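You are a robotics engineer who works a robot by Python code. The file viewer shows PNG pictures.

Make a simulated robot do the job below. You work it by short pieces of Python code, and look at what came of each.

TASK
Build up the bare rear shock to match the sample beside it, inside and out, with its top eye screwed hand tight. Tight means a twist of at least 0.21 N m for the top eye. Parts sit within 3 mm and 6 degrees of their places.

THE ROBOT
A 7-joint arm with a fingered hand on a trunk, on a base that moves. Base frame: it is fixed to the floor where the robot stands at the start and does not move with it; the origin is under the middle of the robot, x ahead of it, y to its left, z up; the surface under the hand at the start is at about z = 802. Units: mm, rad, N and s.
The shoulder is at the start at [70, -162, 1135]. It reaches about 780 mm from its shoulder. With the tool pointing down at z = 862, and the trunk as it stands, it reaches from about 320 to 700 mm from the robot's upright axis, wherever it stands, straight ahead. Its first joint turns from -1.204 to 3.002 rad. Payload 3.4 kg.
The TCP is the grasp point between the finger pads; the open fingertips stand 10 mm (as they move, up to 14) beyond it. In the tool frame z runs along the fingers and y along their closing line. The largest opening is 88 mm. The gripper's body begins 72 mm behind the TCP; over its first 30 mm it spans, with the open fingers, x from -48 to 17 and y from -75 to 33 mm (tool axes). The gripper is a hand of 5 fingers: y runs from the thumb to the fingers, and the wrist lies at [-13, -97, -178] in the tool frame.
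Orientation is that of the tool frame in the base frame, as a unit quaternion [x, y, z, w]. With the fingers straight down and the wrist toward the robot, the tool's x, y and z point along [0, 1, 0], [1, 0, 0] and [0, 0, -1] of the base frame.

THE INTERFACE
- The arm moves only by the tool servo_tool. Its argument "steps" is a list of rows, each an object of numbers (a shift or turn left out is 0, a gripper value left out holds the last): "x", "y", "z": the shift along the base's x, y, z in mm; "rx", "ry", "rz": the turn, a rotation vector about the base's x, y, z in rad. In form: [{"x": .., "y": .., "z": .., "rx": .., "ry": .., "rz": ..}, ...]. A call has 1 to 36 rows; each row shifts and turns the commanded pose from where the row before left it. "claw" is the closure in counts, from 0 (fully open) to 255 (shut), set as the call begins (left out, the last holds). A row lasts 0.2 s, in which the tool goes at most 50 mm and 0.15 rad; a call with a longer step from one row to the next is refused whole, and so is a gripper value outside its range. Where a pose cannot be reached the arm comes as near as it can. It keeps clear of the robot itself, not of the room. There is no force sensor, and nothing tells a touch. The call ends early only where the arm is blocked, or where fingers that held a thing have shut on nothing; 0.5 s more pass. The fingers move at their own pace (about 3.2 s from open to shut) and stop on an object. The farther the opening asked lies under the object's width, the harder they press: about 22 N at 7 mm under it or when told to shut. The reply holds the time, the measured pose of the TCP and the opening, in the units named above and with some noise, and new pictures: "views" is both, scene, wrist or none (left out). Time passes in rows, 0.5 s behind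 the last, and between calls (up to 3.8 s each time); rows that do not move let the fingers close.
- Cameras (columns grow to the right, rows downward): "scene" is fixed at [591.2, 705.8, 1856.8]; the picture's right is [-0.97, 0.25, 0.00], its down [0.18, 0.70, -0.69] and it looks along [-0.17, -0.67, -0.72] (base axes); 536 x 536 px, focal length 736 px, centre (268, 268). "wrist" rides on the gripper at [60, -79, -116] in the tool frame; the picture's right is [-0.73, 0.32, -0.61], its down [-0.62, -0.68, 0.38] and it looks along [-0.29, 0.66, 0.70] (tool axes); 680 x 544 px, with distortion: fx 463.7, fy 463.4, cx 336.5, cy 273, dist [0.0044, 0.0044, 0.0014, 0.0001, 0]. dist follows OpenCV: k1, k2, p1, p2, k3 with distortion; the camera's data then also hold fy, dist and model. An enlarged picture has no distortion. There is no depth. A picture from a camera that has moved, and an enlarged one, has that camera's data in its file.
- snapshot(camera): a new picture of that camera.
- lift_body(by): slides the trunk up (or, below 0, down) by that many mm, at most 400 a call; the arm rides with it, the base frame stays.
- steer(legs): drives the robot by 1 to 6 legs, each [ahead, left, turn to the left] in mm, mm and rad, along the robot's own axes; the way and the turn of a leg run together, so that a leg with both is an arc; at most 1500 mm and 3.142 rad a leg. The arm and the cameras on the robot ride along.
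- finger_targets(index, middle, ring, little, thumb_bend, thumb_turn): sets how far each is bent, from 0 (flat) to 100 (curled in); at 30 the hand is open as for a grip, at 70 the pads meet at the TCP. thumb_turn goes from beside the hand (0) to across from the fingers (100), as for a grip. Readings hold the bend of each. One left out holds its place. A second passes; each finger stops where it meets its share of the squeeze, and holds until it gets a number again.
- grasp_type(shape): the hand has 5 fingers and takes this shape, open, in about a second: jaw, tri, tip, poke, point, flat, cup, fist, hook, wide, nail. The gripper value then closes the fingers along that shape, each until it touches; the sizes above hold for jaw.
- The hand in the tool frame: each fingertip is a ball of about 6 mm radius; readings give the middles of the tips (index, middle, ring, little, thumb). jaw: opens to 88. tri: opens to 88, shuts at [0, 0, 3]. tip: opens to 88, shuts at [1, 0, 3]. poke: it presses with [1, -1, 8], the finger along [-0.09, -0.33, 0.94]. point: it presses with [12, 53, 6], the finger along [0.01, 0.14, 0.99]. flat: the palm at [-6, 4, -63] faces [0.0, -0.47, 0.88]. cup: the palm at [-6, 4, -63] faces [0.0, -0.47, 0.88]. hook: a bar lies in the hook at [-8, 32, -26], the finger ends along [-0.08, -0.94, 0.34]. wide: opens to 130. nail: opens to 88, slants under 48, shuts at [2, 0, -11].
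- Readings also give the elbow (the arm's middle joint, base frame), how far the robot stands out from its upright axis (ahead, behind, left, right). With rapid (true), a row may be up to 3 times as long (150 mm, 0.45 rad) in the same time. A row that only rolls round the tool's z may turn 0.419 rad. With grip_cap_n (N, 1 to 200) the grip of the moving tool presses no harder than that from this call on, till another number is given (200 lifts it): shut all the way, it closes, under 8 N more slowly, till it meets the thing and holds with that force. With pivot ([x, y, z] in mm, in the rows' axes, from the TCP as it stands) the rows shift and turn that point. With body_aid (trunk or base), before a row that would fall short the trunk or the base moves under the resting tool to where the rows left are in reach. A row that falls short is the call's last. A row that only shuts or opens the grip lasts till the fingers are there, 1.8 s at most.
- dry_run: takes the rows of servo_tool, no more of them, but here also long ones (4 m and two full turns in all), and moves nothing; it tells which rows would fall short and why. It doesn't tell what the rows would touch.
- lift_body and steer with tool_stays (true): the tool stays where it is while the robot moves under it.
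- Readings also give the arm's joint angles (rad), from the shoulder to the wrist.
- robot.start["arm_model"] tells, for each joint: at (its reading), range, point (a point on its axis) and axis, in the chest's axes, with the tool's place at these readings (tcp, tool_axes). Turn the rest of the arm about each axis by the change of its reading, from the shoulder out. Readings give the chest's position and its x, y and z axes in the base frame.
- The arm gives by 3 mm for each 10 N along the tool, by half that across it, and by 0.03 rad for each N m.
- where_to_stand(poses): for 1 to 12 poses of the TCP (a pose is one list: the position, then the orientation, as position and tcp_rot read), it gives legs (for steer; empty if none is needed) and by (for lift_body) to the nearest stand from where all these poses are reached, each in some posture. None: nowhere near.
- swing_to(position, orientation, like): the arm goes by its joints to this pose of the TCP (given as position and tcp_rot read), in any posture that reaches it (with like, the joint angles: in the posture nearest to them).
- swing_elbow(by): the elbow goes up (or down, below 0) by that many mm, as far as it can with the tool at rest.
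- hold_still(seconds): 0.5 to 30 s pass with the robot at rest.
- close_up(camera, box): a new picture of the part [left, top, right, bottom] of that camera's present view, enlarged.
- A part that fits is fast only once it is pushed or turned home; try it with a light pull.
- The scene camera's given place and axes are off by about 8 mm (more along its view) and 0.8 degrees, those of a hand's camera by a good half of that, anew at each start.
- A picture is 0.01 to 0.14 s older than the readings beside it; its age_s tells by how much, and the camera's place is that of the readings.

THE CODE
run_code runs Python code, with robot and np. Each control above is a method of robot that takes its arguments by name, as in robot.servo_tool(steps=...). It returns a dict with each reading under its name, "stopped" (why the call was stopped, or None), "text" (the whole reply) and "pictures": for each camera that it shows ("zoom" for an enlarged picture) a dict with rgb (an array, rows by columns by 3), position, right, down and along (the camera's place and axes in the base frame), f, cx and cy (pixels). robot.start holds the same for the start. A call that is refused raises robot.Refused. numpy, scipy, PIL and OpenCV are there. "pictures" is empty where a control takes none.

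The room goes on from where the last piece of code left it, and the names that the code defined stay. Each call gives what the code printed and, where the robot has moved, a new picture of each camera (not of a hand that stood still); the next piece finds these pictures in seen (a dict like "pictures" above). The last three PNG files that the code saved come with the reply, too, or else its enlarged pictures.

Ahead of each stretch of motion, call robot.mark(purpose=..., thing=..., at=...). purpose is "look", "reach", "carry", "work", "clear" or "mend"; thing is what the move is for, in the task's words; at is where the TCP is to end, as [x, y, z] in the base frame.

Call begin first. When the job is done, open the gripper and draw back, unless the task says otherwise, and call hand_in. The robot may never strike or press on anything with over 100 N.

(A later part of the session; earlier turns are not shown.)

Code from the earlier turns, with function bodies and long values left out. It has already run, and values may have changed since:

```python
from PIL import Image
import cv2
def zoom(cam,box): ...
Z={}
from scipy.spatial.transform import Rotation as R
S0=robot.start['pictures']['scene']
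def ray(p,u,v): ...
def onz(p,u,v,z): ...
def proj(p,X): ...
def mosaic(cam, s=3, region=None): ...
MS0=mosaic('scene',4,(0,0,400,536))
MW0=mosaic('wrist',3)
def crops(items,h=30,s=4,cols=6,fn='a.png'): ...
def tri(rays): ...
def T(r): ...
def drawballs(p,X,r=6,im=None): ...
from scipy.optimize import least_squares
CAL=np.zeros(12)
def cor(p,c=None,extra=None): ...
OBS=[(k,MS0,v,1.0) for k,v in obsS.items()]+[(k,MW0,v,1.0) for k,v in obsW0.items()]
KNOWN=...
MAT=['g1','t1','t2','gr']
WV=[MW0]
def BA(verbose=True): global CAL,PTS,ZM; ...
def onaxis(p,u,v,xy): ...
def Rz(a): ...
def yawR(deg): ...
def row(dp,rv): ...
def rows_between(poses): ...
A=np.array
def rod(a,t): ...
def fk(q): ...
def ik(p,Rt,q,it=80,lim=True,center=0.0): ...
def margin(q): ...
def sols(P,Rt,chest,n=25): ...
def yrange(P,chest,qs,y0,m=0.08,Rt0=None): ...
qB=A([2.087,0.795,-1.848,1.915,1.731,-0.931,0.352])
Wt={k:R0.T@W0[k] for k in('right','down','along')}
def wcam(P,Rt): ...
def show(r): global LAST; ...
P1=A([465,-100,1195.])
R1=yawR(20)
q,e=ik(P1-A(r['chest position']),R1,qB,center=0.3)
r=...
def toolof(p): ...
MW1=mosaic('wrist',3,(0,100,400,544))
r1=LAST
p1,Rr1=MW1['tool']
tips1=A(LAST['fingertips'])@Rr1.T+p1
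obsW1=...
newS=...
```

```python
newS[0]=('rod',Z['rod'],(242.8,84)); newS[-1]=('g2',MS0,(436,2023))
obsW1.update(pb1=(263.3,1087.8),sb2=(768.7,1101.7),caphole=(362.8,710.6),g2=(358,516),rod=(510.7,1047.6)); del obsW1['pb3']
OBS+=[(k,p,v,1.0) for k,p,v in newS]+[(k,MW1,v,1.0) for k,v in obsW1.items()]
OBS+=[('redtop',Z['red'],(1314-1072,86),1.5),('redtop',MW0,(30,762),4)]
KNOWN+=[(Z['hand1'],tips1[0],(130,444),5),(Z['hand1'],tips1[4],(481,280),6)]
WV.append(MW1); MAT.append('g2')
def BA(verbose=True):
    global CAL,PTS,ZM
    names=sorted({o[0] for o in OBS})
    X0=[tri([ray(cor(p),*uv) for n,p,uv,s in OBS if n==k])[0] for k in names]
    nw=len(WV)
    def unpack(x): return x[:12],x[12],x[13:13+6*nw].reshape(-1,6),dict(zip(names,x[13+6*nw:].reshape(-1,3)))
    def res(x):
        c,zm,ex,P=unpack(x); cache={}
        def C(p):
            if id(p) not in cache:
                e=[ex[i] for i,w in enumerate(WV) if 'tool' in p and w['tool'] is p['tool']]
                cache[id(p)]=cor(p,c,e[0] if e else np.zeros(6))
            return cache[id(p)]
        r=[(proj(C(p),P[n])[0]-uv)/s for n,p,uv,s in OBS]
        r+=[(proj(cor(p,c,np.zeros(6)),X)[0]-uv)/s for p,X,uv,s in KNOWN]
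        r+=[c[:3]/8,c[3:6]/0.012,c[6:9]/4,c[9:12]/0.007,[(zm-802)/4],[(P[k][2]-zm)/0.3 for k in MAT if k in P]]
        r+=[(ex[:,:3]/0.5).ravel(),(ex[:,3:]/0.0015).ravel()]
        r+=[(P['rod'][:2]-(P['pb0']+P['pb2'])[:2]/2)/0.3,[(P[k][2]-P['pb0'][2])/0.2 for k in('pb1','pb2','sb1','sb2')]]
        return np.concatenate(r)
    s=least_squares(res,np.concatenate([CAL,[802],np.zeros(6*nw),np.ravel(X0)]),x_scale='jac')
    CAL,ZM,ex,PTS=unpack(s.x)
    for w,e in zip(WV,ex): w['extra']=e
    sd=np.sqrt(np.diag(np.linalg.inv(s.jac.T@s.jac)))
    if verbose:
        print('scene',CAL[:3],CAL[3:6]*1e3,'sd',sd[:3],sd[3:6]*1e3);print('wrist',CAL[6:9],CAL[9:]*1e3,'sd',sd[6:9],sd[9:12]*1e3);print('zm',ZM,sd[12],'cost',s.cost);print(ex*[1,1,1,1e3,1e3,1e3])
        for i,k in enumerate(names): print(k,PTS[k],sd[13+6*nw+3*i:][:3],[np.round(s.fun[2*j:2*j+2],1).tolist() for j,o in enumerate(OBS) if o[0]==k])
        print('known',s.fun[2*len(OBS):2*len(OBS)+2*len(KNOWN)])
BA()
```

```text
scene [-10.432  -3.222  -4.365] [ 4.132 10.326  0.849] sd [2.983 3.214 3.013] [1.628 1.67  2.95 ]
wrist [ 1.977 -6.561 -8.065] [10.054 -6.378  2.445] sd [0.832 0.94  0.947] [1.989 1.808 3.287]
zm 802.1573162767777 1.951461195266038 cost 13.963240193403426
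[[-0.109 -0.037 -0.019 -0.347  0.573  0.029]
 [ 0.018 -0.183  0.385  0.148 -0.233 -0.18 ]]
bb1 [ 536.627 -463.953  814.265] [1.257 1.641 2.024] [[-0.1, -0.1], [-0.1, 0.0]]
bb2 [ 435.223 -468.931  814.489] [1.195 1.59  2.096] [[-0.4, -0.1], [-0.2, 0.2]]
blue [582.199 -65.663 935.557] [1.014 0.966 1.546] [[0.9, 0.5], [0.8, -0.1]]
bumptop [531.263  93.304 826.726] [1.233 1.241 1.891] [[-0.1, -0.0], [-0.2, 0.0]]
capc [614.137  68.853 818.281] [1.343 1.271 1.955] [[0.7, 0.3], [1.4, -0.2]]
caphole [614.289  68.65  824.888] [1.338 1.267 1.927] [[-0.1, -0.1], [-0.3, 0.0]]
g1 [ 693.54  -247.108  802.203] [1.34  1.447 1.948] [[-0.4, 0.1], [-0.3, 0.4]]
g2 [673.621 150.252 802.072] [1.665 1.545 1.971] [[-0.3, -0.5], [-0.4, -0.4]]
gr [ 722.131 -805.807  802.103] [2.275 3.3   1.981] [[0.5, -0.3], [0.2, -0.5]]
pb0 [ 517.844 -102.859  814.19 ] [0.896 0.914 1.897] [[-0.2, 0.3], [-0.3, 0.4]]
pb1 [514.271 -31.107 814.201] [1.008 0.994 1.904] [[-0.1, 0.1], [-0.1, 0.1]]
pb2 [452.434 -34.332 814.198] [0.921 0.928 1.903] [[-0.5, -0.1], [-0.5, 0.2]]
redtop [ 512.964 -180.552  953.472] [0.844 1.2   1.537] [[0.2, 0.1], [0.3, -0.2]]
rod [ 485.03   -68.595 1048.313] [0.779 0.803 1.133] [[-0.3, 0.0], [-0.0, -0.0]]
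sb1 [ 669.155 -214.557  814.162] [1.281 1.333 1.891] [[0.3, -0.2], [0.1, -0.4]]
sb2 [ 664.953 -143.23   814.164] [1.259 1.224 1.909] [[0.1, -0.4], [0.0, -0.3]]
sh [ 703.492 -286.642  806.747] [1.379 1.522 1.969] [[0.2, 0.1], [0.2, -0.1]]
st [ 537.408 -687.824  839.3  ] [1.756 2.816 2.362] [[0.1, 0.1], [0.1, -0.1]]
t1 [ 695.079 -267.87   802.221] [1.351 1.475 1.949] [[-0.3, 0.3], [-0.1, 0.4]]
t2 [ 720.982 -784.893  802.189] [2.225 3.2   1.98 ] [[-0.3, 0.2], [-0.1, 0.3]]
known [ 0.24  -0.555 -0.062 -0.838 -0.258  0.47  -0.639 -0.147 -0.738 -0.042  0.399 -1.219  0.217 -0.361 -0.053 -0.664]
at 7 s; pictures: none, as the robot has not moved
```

```python
ROD=PTS['rod'].copy()
OBST={'rod':(ROD[:2],5,1049),'fit':(ROD[:2],28,1030),'blue':((582,-66),26,936),'samp':((634,-179),29,1085),'red':((513,-180.5),26,954)}
def cyl_d(X,o):
    c,r,top=o; dr=np.maximum(np.linalg.norm(X[:,:2]-A(c),axis=1)-r,0); dz=np.maximum(X[:,2]-top,0); return np.hypot(dr,dz).min()
def clear(q,chest):
    x,Rm,P,_=fk(q); P=P+chest; x=x+chest
    X=np.vstack([np.linspace(P[3],P[4],5),np.linspace(P[4],P[5],12),np.linspace(P[5],P[6],5)])
    cam=(x+Rm@A([60,-79,-116.]))[None]
    return {k:(round(cyl_d(X,o)),round(cyl_d(cam,o))) for k,o in OBST.items() if k in('rod','fit','samp')}
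for by in(0,130,170,210):
    ch=A([0,by,1235.])
    for nm,P,ys in(('bump',[531,93,822],(0,20)),('cap',[614,69,818],(-30,-15,0)),('eye',[459,56,838],(111,))):
        for y in ys:
            q,e=ik(A(P,float)-ch,yawR(y),A([1.4,0.25,-1.8,1.4,1,-0.7,0.7]),center=0.3)
            print(by,nm,y,q.round(2),round(e,4),(fk(q)[2][3]+ch).round(),clear(q,ch))
    print('   rod range',[(dz,yrange([485,-69,1072],A([0,by,1135.+dz]),qB,30)) for dz in(100,200,250,300)],'high',[(dz,yrange([485,-69,1205],A([0,by,1135.+dz]),qB,20)) for dz in(100,200)])
```

```text
0 bump 0 [ 1.23  0.02 -1.96  1.26  0.61 -1.08  1.7 ] 0.0 [ 358. -139. 1122.] {'rod': (78, 219), 'fit': (62, 196), 'samp': (227, 350)}
0 bump 20 [ 1.15  0.14 -1.79  1.3   0.55 -0.9   1.27] 0.0 [ 349. -175. 1102.] {'rod': (68, 192), 'fit': (45, 169), 'samp': (218, 331)}
0 cap -30 [ 1.09 -0.4  -1.62  0.07  0.65 -0.95  1.47] 0.0186 [ 311.  -13. 1106.] {'rod': (103, 217), 'fit': (81, 194), 'samp': (224, 286)}
0 cap -15 [ 1.11 -0.17 -1.69  0.59  0.63 -0.99  1.44] 0.0 [ 337.  -78. 1100.] {'rod': (71, 222), 'fit': (52, 199), 'samp': (232, 307)}
0 cap 0 [ 1.12 -0.06 -1.68  0.75  0.64 -0.87  1.24] 0.0 [ 344. -112. 1099.] {'rod': (49, 199), 'fit': (28, 176), 'samp': (210, 295)}
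0 eye 111 [ 1.21  0.27 -1.77  1.19  2.02 -0.88 -1.3 ] 0.0 [ 353. -215. 1123.] {'rod': (0, 56), 'fit': (0, 33), 'samp': (160, 217)}
   rod range [(100, [-75, 125]), (200, [-80, 135]), (250, [-80, 140]), (300, [-75, 140])] high [(100, [-55, 100]), (200, [-70, 120])]
130 bump 0 [ 1.23  0.42 -1.92  1.55  0.49 -1.03  1.65] 0.0 [ 343. -130. 1128.] {'rod': (88, 219), 'fit': (71, 196), 'samp': (239, 350)}
130 bump 20 [ 1.13  0.51 -1.76  1.55  0.53 -0.8   1.17] 0.0 [ 323. -157. 1110.] {'rod': (80, 192), 'fit': (57, 169), 'samp': (237, 331)}
130 cap -30 [ 1.25  0.15 -1.96  0.97  0.79 -1.06  1.8 ] 0.0 [ 360.  -50. 1129.] {'rod': (83, 241), 'fit': (71, 218), 'samp': (236, 315)}
130 cap -15 [ 1.2   0.26 -1.83  1.07  0.66 -0.96  1.56] 0.0 [ 352.  -82. 1119.] {'rod': (65, 222), 'fit': (50, 199), 'samp': (224, 307)}
130 cap 0 [ 1.16  0.33 -1.73  1.11  0.65 -0.81  1.26] 0.0 [ 343. -104. 1110.] {'rod': (52, 199), 'fit': (33, 176), 'samp': (213, 295)}
130 eye 111 [ 1.23  0.58 -1.79  1.31  2.12 -0.94 -1.53] 0.0 [ 325. -176. 1138.] {'rod': (7, 56), 'fit': (0, 33), 'samp': (167, 217)}
   rod range [(100, [-60, 105]), (200, [-60, 120]), (250, [-65, 125]), (300, [-70, 125])] high [(100, [-40, 85]), (200, [-55, 100])]
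170 bump 0 [ 1.19  0.54 -1.86  1.6   0.46 -0.99  1.58] 0.0 [ 326. -124. 1125.] {'rod': (97, 219), 'fit': (78, 196), 'samp': (251, 350)}
170 bump 20 [ 1.12  0.62 -1.73  1.57  0.55 -0.75  1.1 ] 0.0 [ 309. -146. 1114.] {'rod': (87, 192), 'fit': (64, 169), 'samp': (246, 331)}
170 cap -30 [ 1.26  0.26 -1.94  1.05  0.76 -1.04  1.78] 0.0 [ 357.  -44. 1131.] {'rod': (87, 241), 'fit': (75, 218), 'samp': (241, 315)}
170 cap -15 [ 1.19  0.36 -1.8   1.13  0.64 -0.93  1.52] 0.0 [ 345.  -73. 1120.] {'rod': (71, 222), 'fit': (55, 199), 'samp': (231, 307)}
170 cap 0 [ 1.15  0.43 -1.71  1.15  0.66 -0.77  1.21] 0.0 [ 335.  -93. 1112.] {'rod': (59, 199), 'fit': (39, 176), 'samp': (219, 295)}
170 eye 111 [ 1.23  0.66 -1.8   1.3   2.16 -0.98 -1.63] 0.0 [ 314. -157. 1143.] {'rod': (11, 56), 'fit': (1, 33), 'samp': (168, 217)}
   rod range [(100, [-45, 100]), (200, [-55, 110]), (250, [-60, 115]), (300, [-75, 120])] high [(100, [-30, 75]), (200, [-45, 95])]
210 bump 0 [ 1.15  0.65 -1.81  1.62  0.45 -0.94  1.5 ] 0.0 [ 308. -114. 1123.] {'rod': (108, 219), 'fit': (87, 196), 'samp': (266, 350)}
210 bump 20 [ 1.1   0.71 -1.72  1.58  0.59 -0.68  1.02] 0.0 [ 293. -131. 1119.] {'rod': (94, 192), 'fit': (71, 169), 'samp': (255, 331)}
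210 cap -30 [ 1.25  0.37 -1.91  1.1   0.72 -1.01  1.74] 0.0 [ 349.  -35. 1131.] {'rod': (94, 241), 'fit': (80, 218), 'samp': (248, 315)}
210 cap -15 [ 1.18  0.46 -1.77  1.16  0.63 -0.89  1.47] 0.0 [ 335.  -61. 1120.] {'rod': (80, 222), 'fit': (62, 199), 'samp': (237, 307)}
210 cap 0 [ 1.14  0.52 -1.69  1.17  0.69 -0.72  1.14] 0.0 [ 325.  -78. 1115.] {'rod': (67, 199), 'fit': (47, 176), 'samp': (221, 295)}
210 eye 111 [ 1.24  0.72 -1.82  1.26  2.21 -1.03 -1.73] 0.0 [ 303. -134. 1148.] {'rod': (16, 56), 'fit': (2, 33), 'samp': (168, 217)}
   rod range [(100, [-40, 90]), (200, [-50, 105]), (250, [-60, 110]), (300, [-80, 110])] high [(100, [-25, 65]), (200, [-35, 85])]
at 7 s; pictures: none, as the robot has not moved
```

```python
print('edge',onz(cor(S0),349,425,800),onz(cor(S0),277,270,800))
OBST['fit']=(ROD[:2],26,1022)
for bx,by in((0,0),(50,0),(40,50),(0,70)):
    for dz in(40,100):
      ch=A([bx,by,1135.+dz])
      for nm,P,ys in(('bump',[531,93,822],(0,)),('cap',[614,69,818],(-30,-20,-10)),('eye',[459,56,838],(21,))):
        for y in ys:
            q,e=ik(A(P,float)-ch,yawR(y),A([1.4,0.25,-1.8,1.4,1,-0.7,0.7]),center=0.3)
            print(bx,by,dz,nm,y,q.round(2),round(e,4),(fk(q)[2][3]+ch).round(),clear(q,ch))
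    print('   rod range',[(dz,yrange([485,-69,1072],A([bx,by,1135.+dz]),qB,30)) for dz in(100,200,300)],'high',[(dz,yrange([485,-69,1205],A([bx,by,1135.+dz]),qB,20)) for dz in(100,200)])
pc=T(LAST)
for nm,P,y in(('bump',[531,93,822],0),('cap',[614,69,818],-15),('cap',[614,69,818],-25),('eye',[459,56,838],21)):
    ps=[pc,(A(P)+[0,0,260.],yawR(y)),(A(P,float),yawR(y))]
    print(nm,y,robot.dry_run(steps=rows_between(ps))['text'].split('\n')[0])
ps=[pc]+[(A([485,-69,1072.]),yawR(a)) for a in [20,60,100,110,120,130]]
print(robot.dry_run(steps=rows_between(ps))['text'])
ps=[pc]+[(A([485,-69,1072.]),yawR(a)) for a in [20,-20,-50,-60,-70,-80,-90]]
print(robot.dry_run(steps=rows_between(ps)))
z=zoom('scene',[190,0,400,210]); Image.fromarray(z['rgb']).save('a.png')
```

```text
edge [276.253 104.437 800.   ] [ 300.052 -265.817  800.   ]
0 0 40 bump 0 [ 1.46  0.02 -2.06  1.42  0.79 -1.1   1.8 ] 0.0 [ 376. -141. 1128.] {'rod': (70, 219), 'fit': (64, 198), 'samp': (215, 350)}
0 0 40 cap -30 [ 1.33 -0.21 -1.97  0.69  0.99 -1.18  1.73] 0.0 [ 355.  -69. 1095.] {'rod': (72, 241), 'fit': (62, 220), 'samp': (231, 315)}
0 0 40 cap -20 [ 1.35 -0.12 -1.95  0.84  0.92 -1.11  1.65] 0.0 [ 363.  -95. 1098.] {'rod': (55, 228), 'fit': (48, 207), 'samp': (215, 311)}
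0 0 40 cap -10 [ 1.34 -0.05 -1.9   0.94  0.85 -1.04  1.53] 0.0 [ 367. -118. 1095.] {'rod': (42, 214), 'fit': (34, 193), 'samp': (203, 303)}
0 0 40 eye 21 [ 1.49  0.29 -2.06  1.89  0.58 -1.06  1.66] 0.0 [ 371. -223. 1137.] {'rod': (98, 190), 'fit': (84, 169), 'samp': (217, 348)}
0 0 100 bump 0 [ 1.23  0.02 -1.96  1.26  0.61 -1.08  1.7 ] 0.0 [ 358. -139. 1122.] {'rod': (78, 219), 'fit': (68, 198), 'samp': (227, 350)}
0 0 100 cap -30 [ 1.09 -0.4  -1.62  0.07  0.65 -0.95  1.47] 0.0186 [ 311.  -13. 1106.] {'rod': (103, 217), 'fit': (84, 196), 'samp': (224, 286)}
0 0 100 cap -20 [ 1.11 -0.23 -1.67  0.49  0.63 -1.01  1.48] 0.0 [ 332.  -61. 1101.] {'rod': (82, 228), 'fit': (67, 207), 'samp': (242, 311)}
0 0 100 cap -10 [ 1.12 -0.13 -1.69  0.66  0.63 -0.95  1.39] 0.0 [ 341.  -91. 1100.] {'rod': (63, 214), 'fit': (48, 193), 'samp': (224, 303)}
0 0 100 eye 21 [ 1.25  0.3  -1.96  1.75  0.43 -1.05  1.56] 0.0 [ 353. -227. 1129.] {'rod': (105, 190), 'fit': (88, 169), 'samp': (229, 348)}
   rod range [(100, [-75, 125]), (200, [-80, 135]), (300, [-75, 140])] high [(100, [-55, 100]), (200, [-70, 120])]
50 0 40 bump 0 [ 1.53  0.   -2.17  1.64  0.77 -1.16  2.03] 0.0 [ 428. -136. 1148.] {'rod': (54, 219), 'fit': (60, 198), 'samp': (185, 350)}
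50 0 40 cap -30 [ 1.48 -0.14 -2.17  1.1   1.08 -1.22  2.05] 0.0 [ 420.  -93. 1131.] {'rod': (53, 241), 'fit': (62, 220), 'samp': (189, 315)}
50 0 40 cap -20 [ 1.47 -0.07 -2.12  1.2   0.97 -1.16  1.95] 0.0 [ 423. -115. 1129.] {'rod': (39, 228), 'fit': (50, 207), 'samp': (175, 311)}
50 0 40 cap -10 [ 1.44  0.01 -2.06  1.27  0.86 -1.11  1.82] 0.0 [ 425. -137. 1123.] {'rod': (24, 214), 'fit': (36, 193), 'samp': (163, 303)}
50 0 40 eye 21 [ 1.55  0.24 -2.17  2.07  0.52 -1.16  1.89] 0.0 [ 425. -209. 1152.] {'rod': (77, 190), 'fit': (70, 169), 'samp': (183, 348)}
50 0 100 bump 0 [ 1.31  0.02 -2.1   1.48  0.6  -1.17  1.94] 0.0 [ 415. -140. 1140.] {'rod': (54, 219), 'fit': (56, 198), 'samp': (192, 350)}
50 0 100 cap -30 [ 1.25 -0.16 -2.05  0.89  0.88 -1.2   1.96] 0.0 [ 401.  -85. 1127.] {'rod': (55, 241), 'fit': (60, 220), 'samp': (201, 315)}
50 0 100 cap -20 [ 1.24 -0.08 -2.01  1.    0.77 -1.14  1.86] 0.0 [ 405. -108. 1126.] {'rod': (40, 228), 'fit': (48, 207), 'samp': (187, 311)}
50 0 100 cap -10 [ 1.22 -0.01 -1.94  1.08  0.67 -1.08  1.72] 0.0 [ 406. -130. 1119.] {'rod': (26, 214), 'fit': (34, 193), 'samp': (176, 303)}
50 0 100 eye 21 [ 1.28  0.28 -2.08  1.92  0.36 -1.17  1.75] 0.0 [ 407. -222. 1136.] {'rod': (85, 190), 'fit': (73, 169), 'samp': (194, 348)}
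   rod range [(100, [-85, 135]), (200, [-70, 155]), (300, [-20, 165])] high [(100, [-60, 110]), (200, [-85, 130])]
40 50 40 bump 0 [ 1.53  0.16 -2.16  1.73  0.7  -1.14  1.99] 0.0 [ 418. -136. 1147.] {'rod': (57, 219), 'fit': (60, 198), 'samp': (192, 350)}
40 50 40 cap -30 [ 1.51  0.   -2.18  1.22  1.04 -1.18  2.06] 0.0 [ 417.  -86. 1139.] {'rod': (59, 241), 'fit': (67, 220), 'samp': (193, 315)}
40 50 40 cap -20 [ 1.49  0.08 -2.13  1.3   0.92 -1.13  1.94] 0.0 [ 417. -109. 1134.] {'rod': (44, 228), 'fit': (53, 207), 'samp': (181, 311)}
40 50 40 cap -10 [ 1.45  0.15 -2.06  1.36  0.81 -1.07  1.79] 0.0 [ 415. -131. 1125.] {'rod': (27, 214), 'fit': (38, 193), 'samp': (170, 303)}
40 50 40 eye 21 [ 1.48  0.46 -2.11  2.12  0.46 -1.14  1.73] 0.0 [ 396. -223. 1136.] {'rod': (89, 190), 'fit': (76, 169), 'samp': (201, 348)}
40 50 100 bump 0 [ 1.31  0.17 -2.08  1.58  0.54 -1.14  1.91] 0.0 [ 404. -139. 1141.] {'rod': (59, 219), 'fit': (59, 198), 'samp': (200, 350)}
40 50 100 cap -30 [ 1.29 -0.02 -2.08  1.03  0.87 -1.16  1.99] 0.0 [ 402.  -78. 1137.] {'rod': (61, 241), 'fit': (67, 220), 'samp': (203, 315)}
40 50 100 cap -20 [ 1.27  0.06 -2.02  1.12  0.75 -1.11  1.87] 0.0 [ 402. -101. 1133.] {'rod': (46, 228), 'fit': (52, 207), 'samp': (191, 311)}
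40 50 100 cap -10 [ 1.23  0.13 -1.93  1.18  0.65 -1.04  1.71] 0.0 [ 399. -123. 1124.] {'rod': (31, 214), 'fit': (37, 193), 'samp': (182, 303)}
40 50 100 eye 21 [ 1.21  0.48 -1.98  1.98  0.31 -1.12  1.6 ] 0.0 [ 373. -230. 1124.] {'rod': (99, 190), 'fit': (82, 169), 'samp': (216, 348)}
   rod range [(100, [-75, 130]), (200, [-75, 145]), (300, [-25, 160])] high [(100, [-55, 100]), (200, [-75, 120])]
0 70 40 bump 0 [ 1.48  0.24 -2.07  1.6   0.7  -1.08  1.8 ] 0.0 [ 373. -138. 1133.] {'rod': (72, 219), 'fit': (67, 198), 'samp': (218, 350)}
0 70 40 cap -30 [ 1.44  0.02 -2.09  1.02  1.01 -1.14  1.86] 0.0 [ 374.  -70. 1120.] {'rod': (69, 241), 'fit': (67, 220), 'samp': (221, 315)}
0 70 40 cap -20 [ 1.42  0.09 -2.02  1.1   0.91 -1.07  1.74] 0.0 [ 374.  -93. 1116.] {'rod': (55, 228), 'fit': (53, 207), 'samp': (210, 311)}
0 70 40 cap -10 [ 1.39  0.17 -1.94  1.16  0.83 -1.01  1.58] 0.0 [ 372. -115. 1108.] {'rod': (42, 214), 'fit': (38, 193), 'samp': (201, 303)}
0 70 40 eye 21 [ 1.42  0.55 -1.99  2.01  0.52 -1.03  1.52] 0.0 [ 342. -228. 1124.] {'rod': (108, 190), 'fit': (90, 169), 'samp': (236, 348)}
0 70 100 bump 0 [ 1.26  0.23 -1.97  1.45  0.55 -1.06  1.72] 0.0 [ 358. -135. 1130.] {'rod': (80, 219), 'fit': (70, 198), 'samp': (228, 350)}
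0 70 100 cap -30 [ 1.21 -0.03 -1.91  0.78  0.8  -1.09  1.75] 0.0 [ 355.  -53. 1118.] {'rod': (82, 241), 'fit': (74, 220), 'samp': (238, 315)}
0 70 100 cap -20 [ 1.2   0.05 -1.86  0.89  0.72 -1.03  1.64] 0.0 [ 356.  -77. 1115.] {'rod': (67, 228), 'fit': (59, 207), 'samp': (226, 311)}
0 70 100 cap -10 [ 1.18  0.12 -1.79  0.96  0.66 -0.95  1.48] 0.0 [ 354.  -98. 1110.] {'rod': (55, 214), 'fit': (46, 193), 'samp': (216, 303)}
0 70 100 eye 21 [ 1.18  0.54 -1.89  1.87  0.38 -1.    1.43] 0.0 [ 325. -225. 1122.] {'rod': (114, 190), 'fit': (95, 169), 'samp': (249, 348)}
   rod range [(100, [-70, 115]), (200, [-80, 130]), (300, [-80, 135])] high [(100, [-50, 95]), (200, [-70, 110])]
bump 0 every row is in reach
cap -15 every row is in reach
cap -25 every row is in reach
eye 21 every row is in reach
every row is in reach
fingertips at the last pose, as now bent (base frame): [[451.0, -34.0, 1072.0], [461.0, -24.0, 1071.0], [471.0, -15.0, 1074.0], [483.0, -8.0, 1090.0], [518.0, -106.0, 1072.0]]
{'stopped': None, 'text': 'every row is in reach\nfingertips at the last pose, as now bent (base frame): [[491.0, -117.0, 1072.0], [477.0, -118.0, 1071.0], [463.0, -118.0, 1074.0], [450.0, -116.0, 1090.0], [486.0, -18.0, 1072.0]]', 'every row is in reach': '', 'fingertips at the last pose, as now bent (base frame)': [[491.0, -117.0, 1072.0], [477.0, -118.0, 1071.0], [463.0, -118.0, 1074.0], [450.0, -116.0, 1090.0], [486.0, -18.0, 1072.0]], 'pictures': {}}
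at 7 s; pictures: scene, wrist, a.png
```

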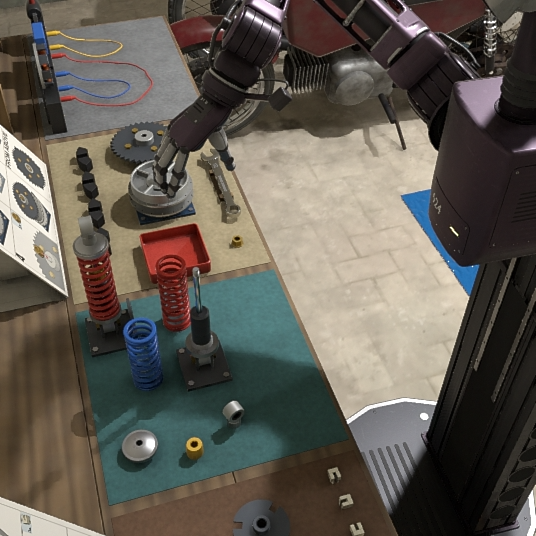

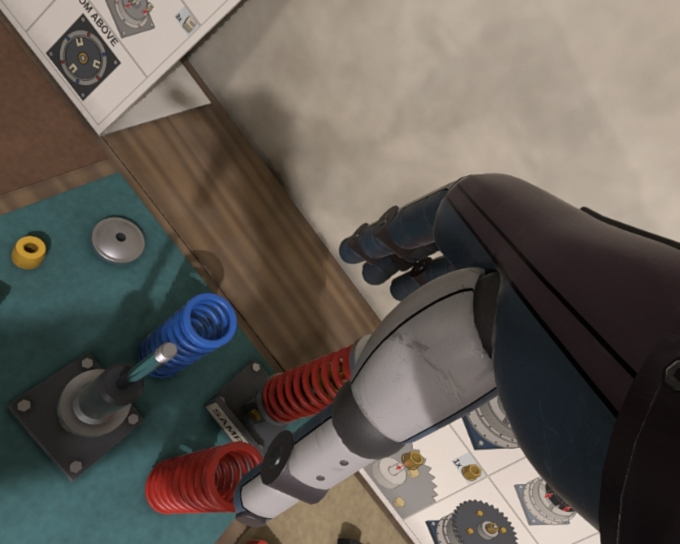

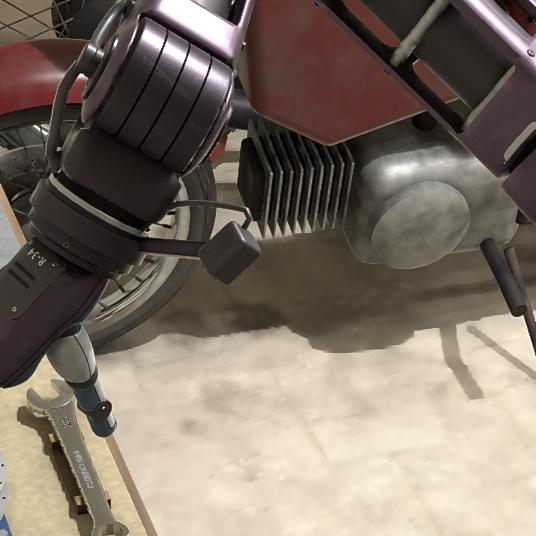

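```python
from scipy.spatial.transform import Slerp
CMD=[P1.copy(),R1.copy()]
def chaikin(P,rad):
    # polyline with rounded corners
    P=[A(p,float) for p in P]; out=[P[0]]
    for i in range(1,len(P)-1):
        a,b,c=P[i-1],P[i],P[i+1]; la=np.linalg.norm(a-b); lc=np.linalg.norm(c-b); rr=rad[i-1] if hasattr(rad,'__len__') else rad
        s=b+(a-b)/la*min(rr,la*(1 if i==1 else .5)); e=b+(c-b)/lc*min(rr,lc*(1 if i==len(P)-2 else .5))
        out+=[(1-t)**2*s+2*t*(1-t)*b+t*t*e for t in np.linspace(0,1,15)]
    return A(out+[P[-1]])
def plan(wps,Rt=None,v=40,w=0.12,rad=60,rot=(0,1),n=None,start=None):
    st=start or CMD
    Rt=st[1] if Rt is None else Rt
    C=chaikin([st[0]]+list(wps),rad); d=np.r_[0,np.cumsum(np.linalg.norm(np.diff(C,axis=0),axis=1))]
    rv=R.from_matrix(Rt@st[1].T).as_rotvec(); ang=np.linalg.norm(rv)
    N=n or max(1,int(np.ceil(max(d[-1]/v,ang/w/(rot[1]-rot[0])))))
    while True:
        sp=np.minimum(1,np.minimum(np.arange(1,N+1),np.arange(N,0,-1))/3.); s=np.cumsum(sp)/sp.sum(); m=np.diff(np.r_[0,s]).max()
        if n or (m*d[-1]<=v and m*ang/(rot[1]-rot[0])<=w):break
        N+=1
    return [(A([np.interp(u*d[-1],d,C[:,k]) for k in range(3)]),R.from_rotvec(rv*np.clip((u-rot[0])/(rot[1]-rot[0]),0,1)).as_matrix()@st[1]) for u in s]
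def run(poses,dry=True,**kw):
    rows=rows_between([tuple(CMD)]+poses)
    if dry:
        t=robot.dry_run(steps=rows)['text']
        if not t.startswith('every'): print('NOT RUN',t); return None
    r=robot.servo_tool(steps=rows,**kw); CMD[0],CMD[1]=poses[-1][0].copy(),poses[-1][1].copy()
    show(r); p,Rm=T(r); print(' rows',len(rows),'err',p-CMD[0],R.from_matrix(Rm@CMD[1].T).as_rotvec()*1e3,'elbow',r['elbow'])
    return r
robot.mark(purpose='reach',thing='yellow bump stop',at=[531,95,822])
show(robot.grasp_type(shape='tri'))
r=run(plan([[531.3,95.3,1090],[531.3,95.3,880]],yawR(0),rad=110,v=45,rot=(0,.8)),claw=110)
print(clear(A(r['joint angles']),A(r['chest position'])))
```

```text
t 8.0 pos [ 464.2 -101.2 1193.5] yaw 20.11 z [-0.003  0.002 -1.   ] gap 86.5 stopped None 
 q [2.342, 0.815, -2.018, 2.094, 1.569, -1.031, 0.951] chest [-0.0, -2.1, 1235.9] 
 bend [31.0, 30.0, 92.0, 93.0, 30.0, 97.0] tips [[6.7, 48.7, 1.9], [-7.6, 49.9, 3.0], [-20.6, -6.1, -42.9], [-30.9, -6.1, -48.2], [-0.1, -50.0, 0.4]]
t 11.6 pos [529.6  93.5 879. ] yaw -0.08 z [-0.001  0.001 -1.   ] gap 49.0 stopped None 
 q [1.435, 0.021, -2.037, 1.415, 0.771, -1.117, 1.785] chest [1.2, -1.3, 1234.8] 
 bend [47.0, 48.0, 95.0, 96.0, 48.0, 100.0] tips [[6.9, 30.4, 4.3], [-7.5, 30.6, 3.0], [-20.6, -6.9, -45.7], [-31.5, -7.5, -51.6], [-0.5, -30.7, 3.1]]
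 rows 12 err [-1.7 -1.8 -1. ] [ 1.413  1.413 -1.413] elbow [374.0, -141.1, 1180.6]
{'rod': (99, 222), 'fit': (104, 201), 'samp': (223, 352)}
at 12 s; pictures: scene, wrist
```

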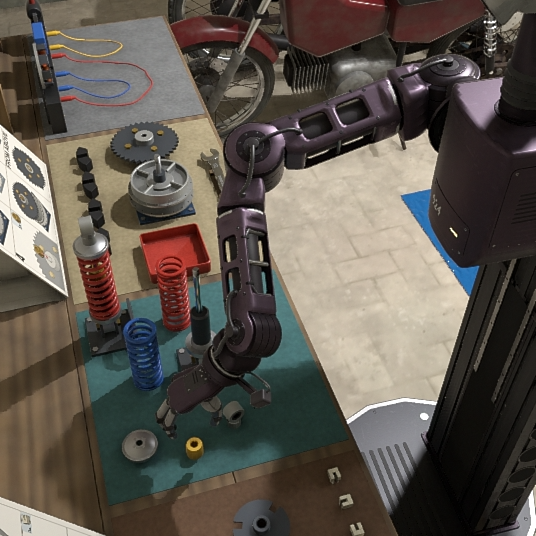

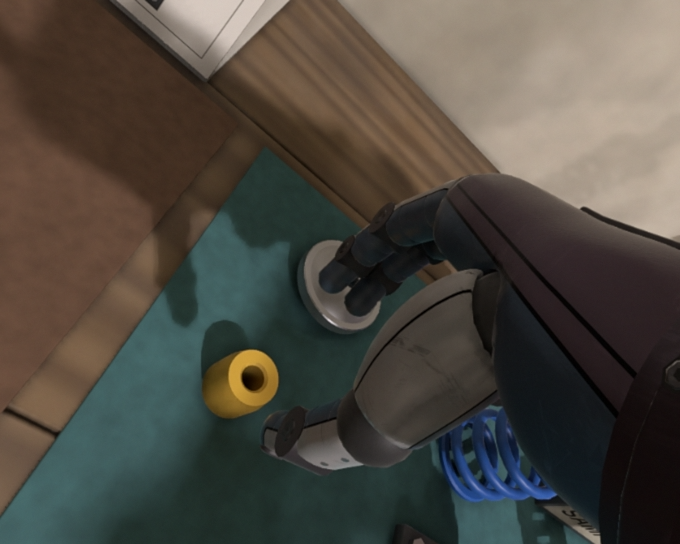

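```python
MW2=mosaic('wrist',3,(150,60,420,480)); MW2['tool']=toolof(MW2); print(MW2['tool'][0],T(LAST)[0], toolof(seen['wrist'])[0])
Z['hand2']=zoom('scene',[145,375,235,465])
p2,Rr2=MW2['tool']; tips2=A(LAST['fingertips'])@Rr2.T+p2
print(proj(cor(Z['hand2']),tips2)); print(proj(cor(MW2),tips2))
for k in('bumptop','g2','capc'): print(k,proj(cor(MW2),PTS[k]))
def ring(im,p,c,r,axis=(0,0,1),col=(0,255,0),n=48):
    a=A(axis,float);a/=np.linalg.norm(a);u=np.cross(a,[1,0.1,0.2]);u/=np.linalg.norm(u);v=np.cross(a,u)
    t=np.linspace(0,2*np.pi,n,endpoint=False)[:,None]
    for x,y in proj(p,A(c)+r*(np.cos(t)*u+np.sin(t)*v)):
        if abs(x)<1e4 and abs(y)<1e4: cv2.circle(im,(int(x*16-8),int(y*16-8)),16,col,-1,cv2.LINE_AA,4)
    return im
im=drawballs(cor(MW2),tips2[[0,1,4]]); ring(im,cor(MW2),PTS['bumptop'],12); ring(im,cor(MW2),PTS['bumptop']-[0,0,24.5],13.5); ring(im,cor(MW2),PTS['capc'],28); ring(im,cor(MW2),PTS['capc']-[0,0,8],28)
Image.fromarray(im[400:1440,450:1260]).save('a.png')
Image.fromarray(drawballs(cor(Z['hand2']),tips2[[0,1,4]])).save('b.png')
```

```text
[527.928  95.789 878.608] [529.6  93.5 879. ] [527.928  95.789 878.608]
[[182.621 369.361]
 [172.06  318.844]
 [295.148 137.91 ]
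 [288.039  88.741]
 [413.268 290.898]]
[[ 994.613  841.17 ]
 [1079.938  904.087]
 [1398.63  1110.039]
 [1524.755 1167.523]
 [ 854.636 1298.327]]
bumptop [[ 780.681 1133.611]]
g2 [[808.543 441.919]]
capc [[1046.589  852.665]]
at 12 s; pictures: a.png, b.png
```

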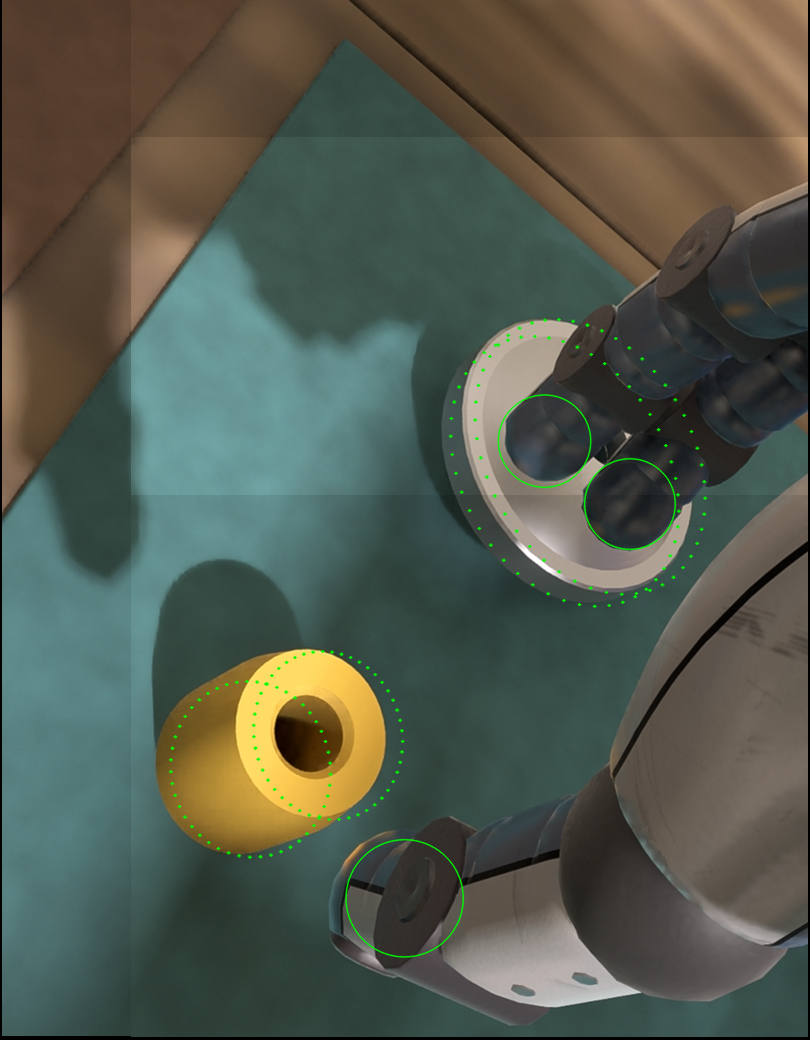

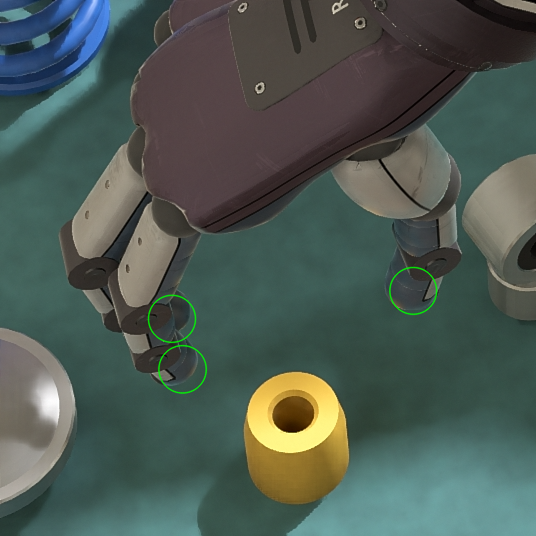

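```python
for rr,p in((robot.start,MW0),(r1,MW1),(LAST,MW2)):
    pp,RR=T(rr); Rc=np.stack([p[k] for k in('right','down','along')],1)
    x,Rm,_,_=fk(A(rr['joint angles'])); Cx=A(rr['chest axes']).T
    print(RR.T@(p['position']-pp),(RR.T@Rc).T.ravel().round(4),'fk',Cx@x+rr['chest position'],pp)
def fitcirc(p,mask_fn,c,r,axis=(0,0,1),band=2.0,n=72,sign=0,th=None):
    # radial edge search round a predicted circle; returns edge pixels
    g=cv2.GaussianBlur(mask_fn(p['rgb']).astype(np.float32),(0,0),0.8)
    a=A(axis,float);a/=np.linalg.norm(a);u=np.cross([0,1,0],a);u/=np.linalg.norm(u);v=np.cross(a,u)
    out=[]
    for t in (np.linspace(0,2*np.pi,n,endpoint=False) if th is None else np.radians(th)):
        rr=np.linspace(r-band,r+band,61)[:,None]; uv=proj(p,A(c)+rr*(np.cos(t)*u+np.sin(t)*v)).astype(np.float32)
        val=cv2.remap(g,uv[None,:,0]-0.5,uv[None,:,1]-0.5,cv2.INTER_LINEAR)[0]; d=np.gradient(val,axis=0)
        d=np.linalg.norm(d,axis=1) if d.ndim>1 else (np.abs(d) if sign==0 else d*sign)
        out.append(uv[np.argmax(d)])
    return A(out,float)
def circ_on_plane(p,uv,z,r=None):
    X=A([onz(p,u,v,z) for u,v in uv])[:,:2]
    s=least_squares(lambda x:np.linalg.norm(X-x[:2],axis=1)-(r or x[2]),[*X.mean(0),r or X.std(0).mean()*1.4],loss='cauchy',f_scale=0.1)
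    return A([*s.x[:2],z]),s.x[2],np.median(np.abs(s.fun))
p=cor(MW2); c=onz(p,450+313,400+733,826.7); uv=fitcirc(p,lambda a:a,c,12,band=1); c,rr,e=circ_on_plane(p,uv,826.7); print(c,rr,e,proj(p,c))
bt2=proj(p,c)[0]
p=cor(Z['bump']); uv=fitcirc(p,lambda a:a,PTS['bumptop'],12,band=1); c,rr,e=circ_on_plane(p,uv,826.7); print(c,rr,e,proj(p,c))
```

```text
[  59.029  -77.7   -116.233] [-0.725  0.323 -0.609 -0.624 -0.681  0.382 -0.291  0.657  0.695] fk [ 439.72  -324.541 1223.11 ] [ 438.7 -325.8 1223.2]
[  60.559  -78.233 -117.123] [-0.724  0.323 -0.61  -0.625 -0.681  0.381 -0.292  0.657  0.695] fk [ 463.764  -97.808 1194.554] [ 464.2 -101.1 1193.4]
[  60.753  -79.25  -116.202] [-0.727  0.325 -0.605 -0.624 -0.681  0.384 -0.288  0.656  0.697] fk [529.837  95.712 879.111] [529.6  93.5 879. ]
[529.987  95.757 826.7  ] 11.88611784465548 0.023654710066627338 [[ 763.333 1131.531]]
[531.235  93.258 826.7  ] 11.999274648226239 0.030655055904373008 [[269.477 233.785]]
at 12 s; pictures: none, as the robot has not moved
```

```python
Rcs=[T(rr)[1].T@np.stack([p[k] for k in('right','down','along')],1) for rr,p in((robot.start,MW0),(r1,MW1),(LAST,MW2))]
Rw=R.from_matrix(Rcs).mean().as_matrix(); Wt=dict(right=Rw[:,0],down=Rw[:,1],along=Rw[:,2],position=A([60.1,-78.7,-116.3]))
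def best_tool(rr,p):
    a=T(rr); b=toolof(p); return ((a[0]+b[0])/2,R.from_matrix([a[1],b[1]]).mean().as_matrix())
def attach(p,tool):
    p['tool']=tool; P,Rt=tool
    for k in('right','down','along'): p[k]=Rt@Wt[k]
    p['position']=P+Rt@Wt['position']; return p
r2=LAST
for rr,p in((robot.start,MW0),(r1,MW1),(r2,MW2)): attach(p,best_tool(rr,p)); print(p['tool'][0])
WV=[MW0,MW1,MW2]
t0=A(robot.start['fingertips']); t2=A(r2['fingertips'])
KNOWN=[(Z['hand'],0,t0[0],(135,483),5),(Z['hand'],0,t0[4],(500,424),7),(Z['hand1'],1,t0[0],(130,444),5),(Z['hand1'],1,t0[4],(481,280),7),
       (MW0,0,t0[0],(1063,747),6),(MW0,0,t0[1],(1131,811),6),(MW0,0,t0[2],(1213,864),8),
       (Z['hand2'],2,t2[0],(175,366),4),(Z['hand2'],2,t2[4],(412,290),5),(MW2,2,t2[0],(1000,838),6),(MW2,2,t2[1],(1078,905),6),(MW2,2,t2[4],(845,1298),15)]
OBS+=[('bumptop',MW2,tuple(bt2),1.0),('g2',MW2,(795,440),1.5)]
def BA(verbose=True):
    global CAL,PTS,ZM
    names=sorted({o[0] for o in OBS})
    X0=[tri([ray(cor(p),*uv) for n,p,uv,s in OBS if n==k])[0] for k in names]
    nw=len(WV)
    def unpack(x): return x[:12],x[12],x[13:13+6*nw].reshape(-1,6),dict(zip(names,x[13+6*nw:].reshape(-1,3)))
    def res(x):
        c,zm,ex,P=unpack(x); cache={}
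        def C(p):
            if id(p) not in cache:
                e=[ex[i] for i,w in enumerate(WV) if 'tool' in p and w['tool'] is p['tool']]
                cache[id(p)]=cor(p,c,e[0] if e else np.zeros(6))
            return cache[id(p)]
        def W(i,X): P_,R_=WV[i]['tool']; return P_+ex[i,:3]+R.from_rotvec(ex[i,3:]).as_matrix()@R_@X
        r=[(proj(C(p),P[n])[0]-uv)/s for n,p,uv,s in OBS]
        r+=[(proj(C(p),W(i,X))[0]-uv)/s for p,i,X,uv,s in KNOWN]
        r+=[c[:3]/8,c[3:6]/0.012,c[6:9]/5,c[9:12]/0.007,[(zm-802)/2],[(P[k][2]-zm)/0.3 for k in MAT if k in P]]
        r+=[(ex[:,:3]/0.45).ravel(),(ex[:,3:]/0.001).ravel()]
        r+=[(P['rod'][:2]-(P['pb0']+P['pb2'])[:2]/2)/0.3,[(P[k][2]-P['pb0'][2])/0.2 for k in('pb1','pb2','sb1','sb2')]]
        return np.concatenate(r)
    s=least_squares(res,np.concatenate([CAL,[802],np.zeros(6*nw),np.ravel(X0)]),x_scale='jac')
    CAL,ZM,ex,PTS=unpack(s.x)
    for w,e in zip(WV,ex): w['extra']=e
    sd=np.sqrt(np.diag(np.linalg.inv(s.jac.T@s.jac)))
    print('scene',CAL[:3],CAL[3:6]*1e3,'sd',sd[:3],sd[3:6]*1e3);print('wrist',CAL[6:9],CAL[9:]*1e3,'sd',sd[6:9],sd[9:12]*1e3);print('zm',ZM,sd[12],'cost',s.cost);print(ex*[1,1,1,1e3,1e3,1e3])
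    for i,k in enumerate(names):
        if k in('rod','bumptop','capc','caphole','redtop','g2') or verbose==2: print(k,PTS[k],sd[13+6*nw+3*i:][:3],[np.round(s.fun[2*j:2*j+2],1).tolist() for j,o in enumerate(OBS) if o[0]==k])
    print('known',s.fun[2*len(OBS):2*len(OBS)+2*len(KNOWN)])
BA()
q,e=ik(A([531,94,822.])-A(LAST['chest position']),yawR(0),A(LAST['joint angles'])); print(clear(q,A(LAST['chest position'])))
```

```text
[ 439.22  -326.404 1223.214]
[ 464.412 -100.933 1193.9  ]
[529.284  94.04  878.815]
scene [-10.472  -2.328  -3.933] [ 3.923 10.882  2.239] sd [2.491 1.758 2.05 ] [1.519 1.542 2.212]
wrist [ 0.736 -6.388 -8.632] [ 9.336 -6.732  0.975] sd [0.614 0.738 0.736] [1.62  1.514 2.487]
zm 801.6768734013937 0.9682292360459546 cost 15.139922955636512
[[ 0.101 -0.064 -0.195 -0.166  0.267 -0.084]
 [-0.156  0.205  0.18   0.131  0.017  0.118]
 [ 0.088 -0.134  0.045 -0.094 -0.153 -0.17 ]]
bumptop [531.456  93.331 826.249] [0.681 0.617 0.955] [[-0.1, 0.2], [-0.3, -0.1], [0.2, 0.1]]
capc [614.442  68.951 817.786] [0.727 0.716 1.032] [[0.7, 0.3], [1.4, -0.2]]
caphole [614.598  68.743 824.392] [0.723 0.713 1.018] [[-0.1, -0.1], [-0.3, 0.0]]
g2 [673.82  150.629 801.561] [0.9   0.769 0.972] [[-0.2, -0.3], [-0.6, -0.4], [0.4, -0.1]]
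redtop [ 513.535 -180.814  953.184] [0.716 1.024 1.161] [[0.3, 0.1], [0.6, -0.4]]
rod [ 485.471  -69.064 1047.86 ] [0.558 0.538 0.755] [[-0.2, -0.0], [-0.3, -0.2]]
known [ 0.466 -0.549  0.061 -0.624 -0.221 -0.5   -0.35  -0.519 -0.416  0.488 -0.974 -0.352 -0.879 -0.174  0.331 -0.939 -1.015 -1.057 -0.967  0.279  0.175 -0.424
  0.604 -0.341]
{'rod': (80, 220), 'fit': (73, 199), 'samp': (226, 350)}
at 12 s; pictures: none, as the robot has not moved
```

```python
ROD=PTS['rod'].copy()
CMD[0]=MW2['tool'][0]+MW2['extra'][:3]
robot.mark(purpose='reach',thing='yellow bump stop',at=[531.5,93.7,821])
r=run(plan([[531.5,93.7,821]],v=20),claw=135)
r=run([tuple(CMD)],dry=False,claw=255,grip_cap_n=10)
def look(box_w=None,box_s=None):
    out={}
    w=zoom('wrist',box_w or [200,260,450,460]); tool=best_tool(LAST,w); attach(w,tool)
    if box_s is None:
        u,v=proj(cor(S0),tool[0]-[0,0,10])[0]; box_s=[int(u-33),int(v-33),int(u+33),int(v+33)]
    s=zoom('scene',box_s)
    return cor(w),cor(s),tool
def side(*ims,fn='a.png'):
    h=max(i.shape[0] for i in ims); Image.fromarray(np.hstack([np.pad(i,((0,h-i.shape[0]),(0,0),(0,0))) for i in ims])).save(fn)
w,s,tool=look(); print(tool[0])
side(ring(w['rgb'].copy(),w,PTS['bumptop'],12),ring(s['rgb'].copy(),s,PTS['bumptop'],12))
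```

```text
t 12.7 pos [531.6  95.2 823.2] yaw -0.08 z [-0.001  0.001 -1.   ] gap 40.8 stopped None 
 q [1.297, -0.023, -2.065, 1.246, 0.682, -1.033, 1.777] chest [1.2, -1.2, 1234.8] 
 bend [52.0, 51.0, 95.0, 96.0, 51.0, 100.0] tips [[6.7, 25.6, 2.9], [-7.2, 27.2, 3.8], [-20.6, -6.9, -45.7], [-29.6, -6.2, -51.6], [-0.2, -26.6, 1.7]]
 rows 4 err [0.1 1.5 2.2] [ 1.413  1.413 -1.413] elbow [361.5, -130.0, 1136.8]
t 15.0 pos [531.5  95.2 823.5] yaw -0.08 z [-0.001  0.001 -1.   ] gap 0.1 stopped None 
 q [1.297, -0.021, -2.065, 1.248, 0.681, -1.033, 1.778] chest [1.2, -1.2, 1234.8] 
 bend [71.0, 71.0, 96.0, 97.0, 70.0, 100.0] tips [[6.6, 2.7, 2.5], [-7.6, 2.1, 3.0], [-21.5, -6.7, -48.0], [-30.4, -6.8, -53.4], [-0.1, -3.6, 2.5]]
 rows 1 err [0.  1.5 2.5] [ 1.413  1.413 -1.413] elbow [361.5, -130.0, 1136.8]
[532.246  95.108 823.333]
at 15 s; pictures: scene, wrist, a.png
```

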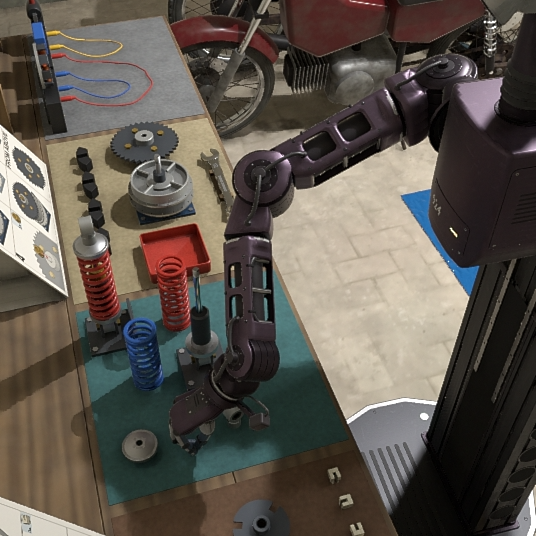

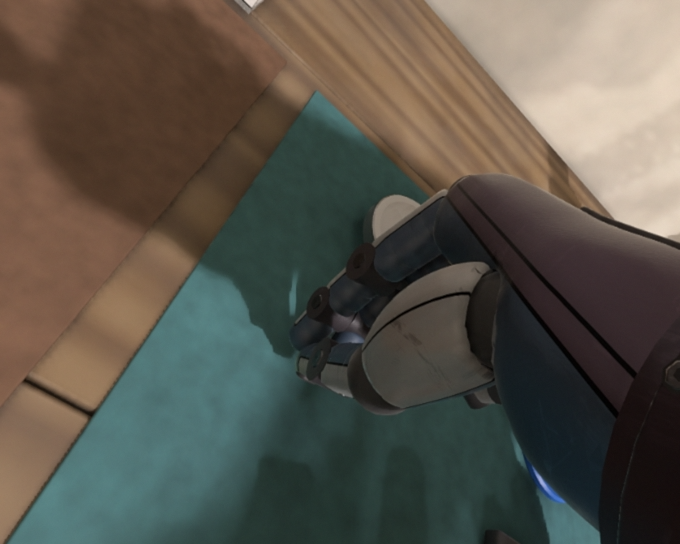

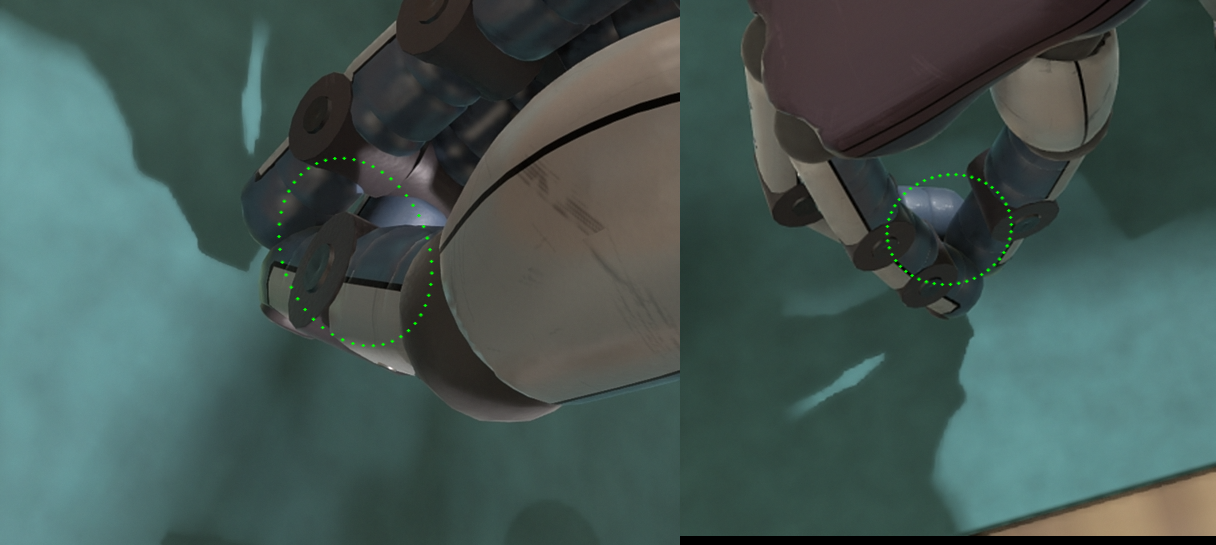

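```python
MS1=mosaic('scene',3)
Image.fromarray(MS1['rgb']).save('a.png')
MW3=mosaic('wrist',2)
Image.fromarray(MW3['rgb']).save('b.png')
print(LAST['text'])
```

```text
clock: 15.0
position: [531.5, 95.2, 823.5]
tcp_rot: [0.708, 0.707, 0.0, -0.001]
finger_gap: 0.1
shape: tri
bend: [71.0, 71.0, 96.0, 97.0, 70.0, 100.0]
fingertips: [[6.6, 2.7, 2.5], [-7.6, 2.1, 3.0], [-21.5, -6.7, -48.0], [-30.4, -6.8, -53.4], [-0.1, -3.6, 2.5]]
joint angles: [1.297, -0.021, -2.065, 1.248, 0.681, -1.033, 1.778]
elbow: [361.5, -130.0, 1136.8]
joints allow a turn about the tool's z of: [0.873, -0.873]
trunk travel left (down, up): [-722.0, 218.0]
robot x, y, heading: [-3.6, -3.0, -0.003]
stands out: [570.0, 261.0, 261.0, 261.0]
chest position: [1.2, -1.2, 1234.8]
chest axes: [[1.0, 0.0, -0.001], [0.0, 1.0, 0.0006], [0.001, -0.0006, 1.0]]
at 15 s; pictures: a.png, b.png
```

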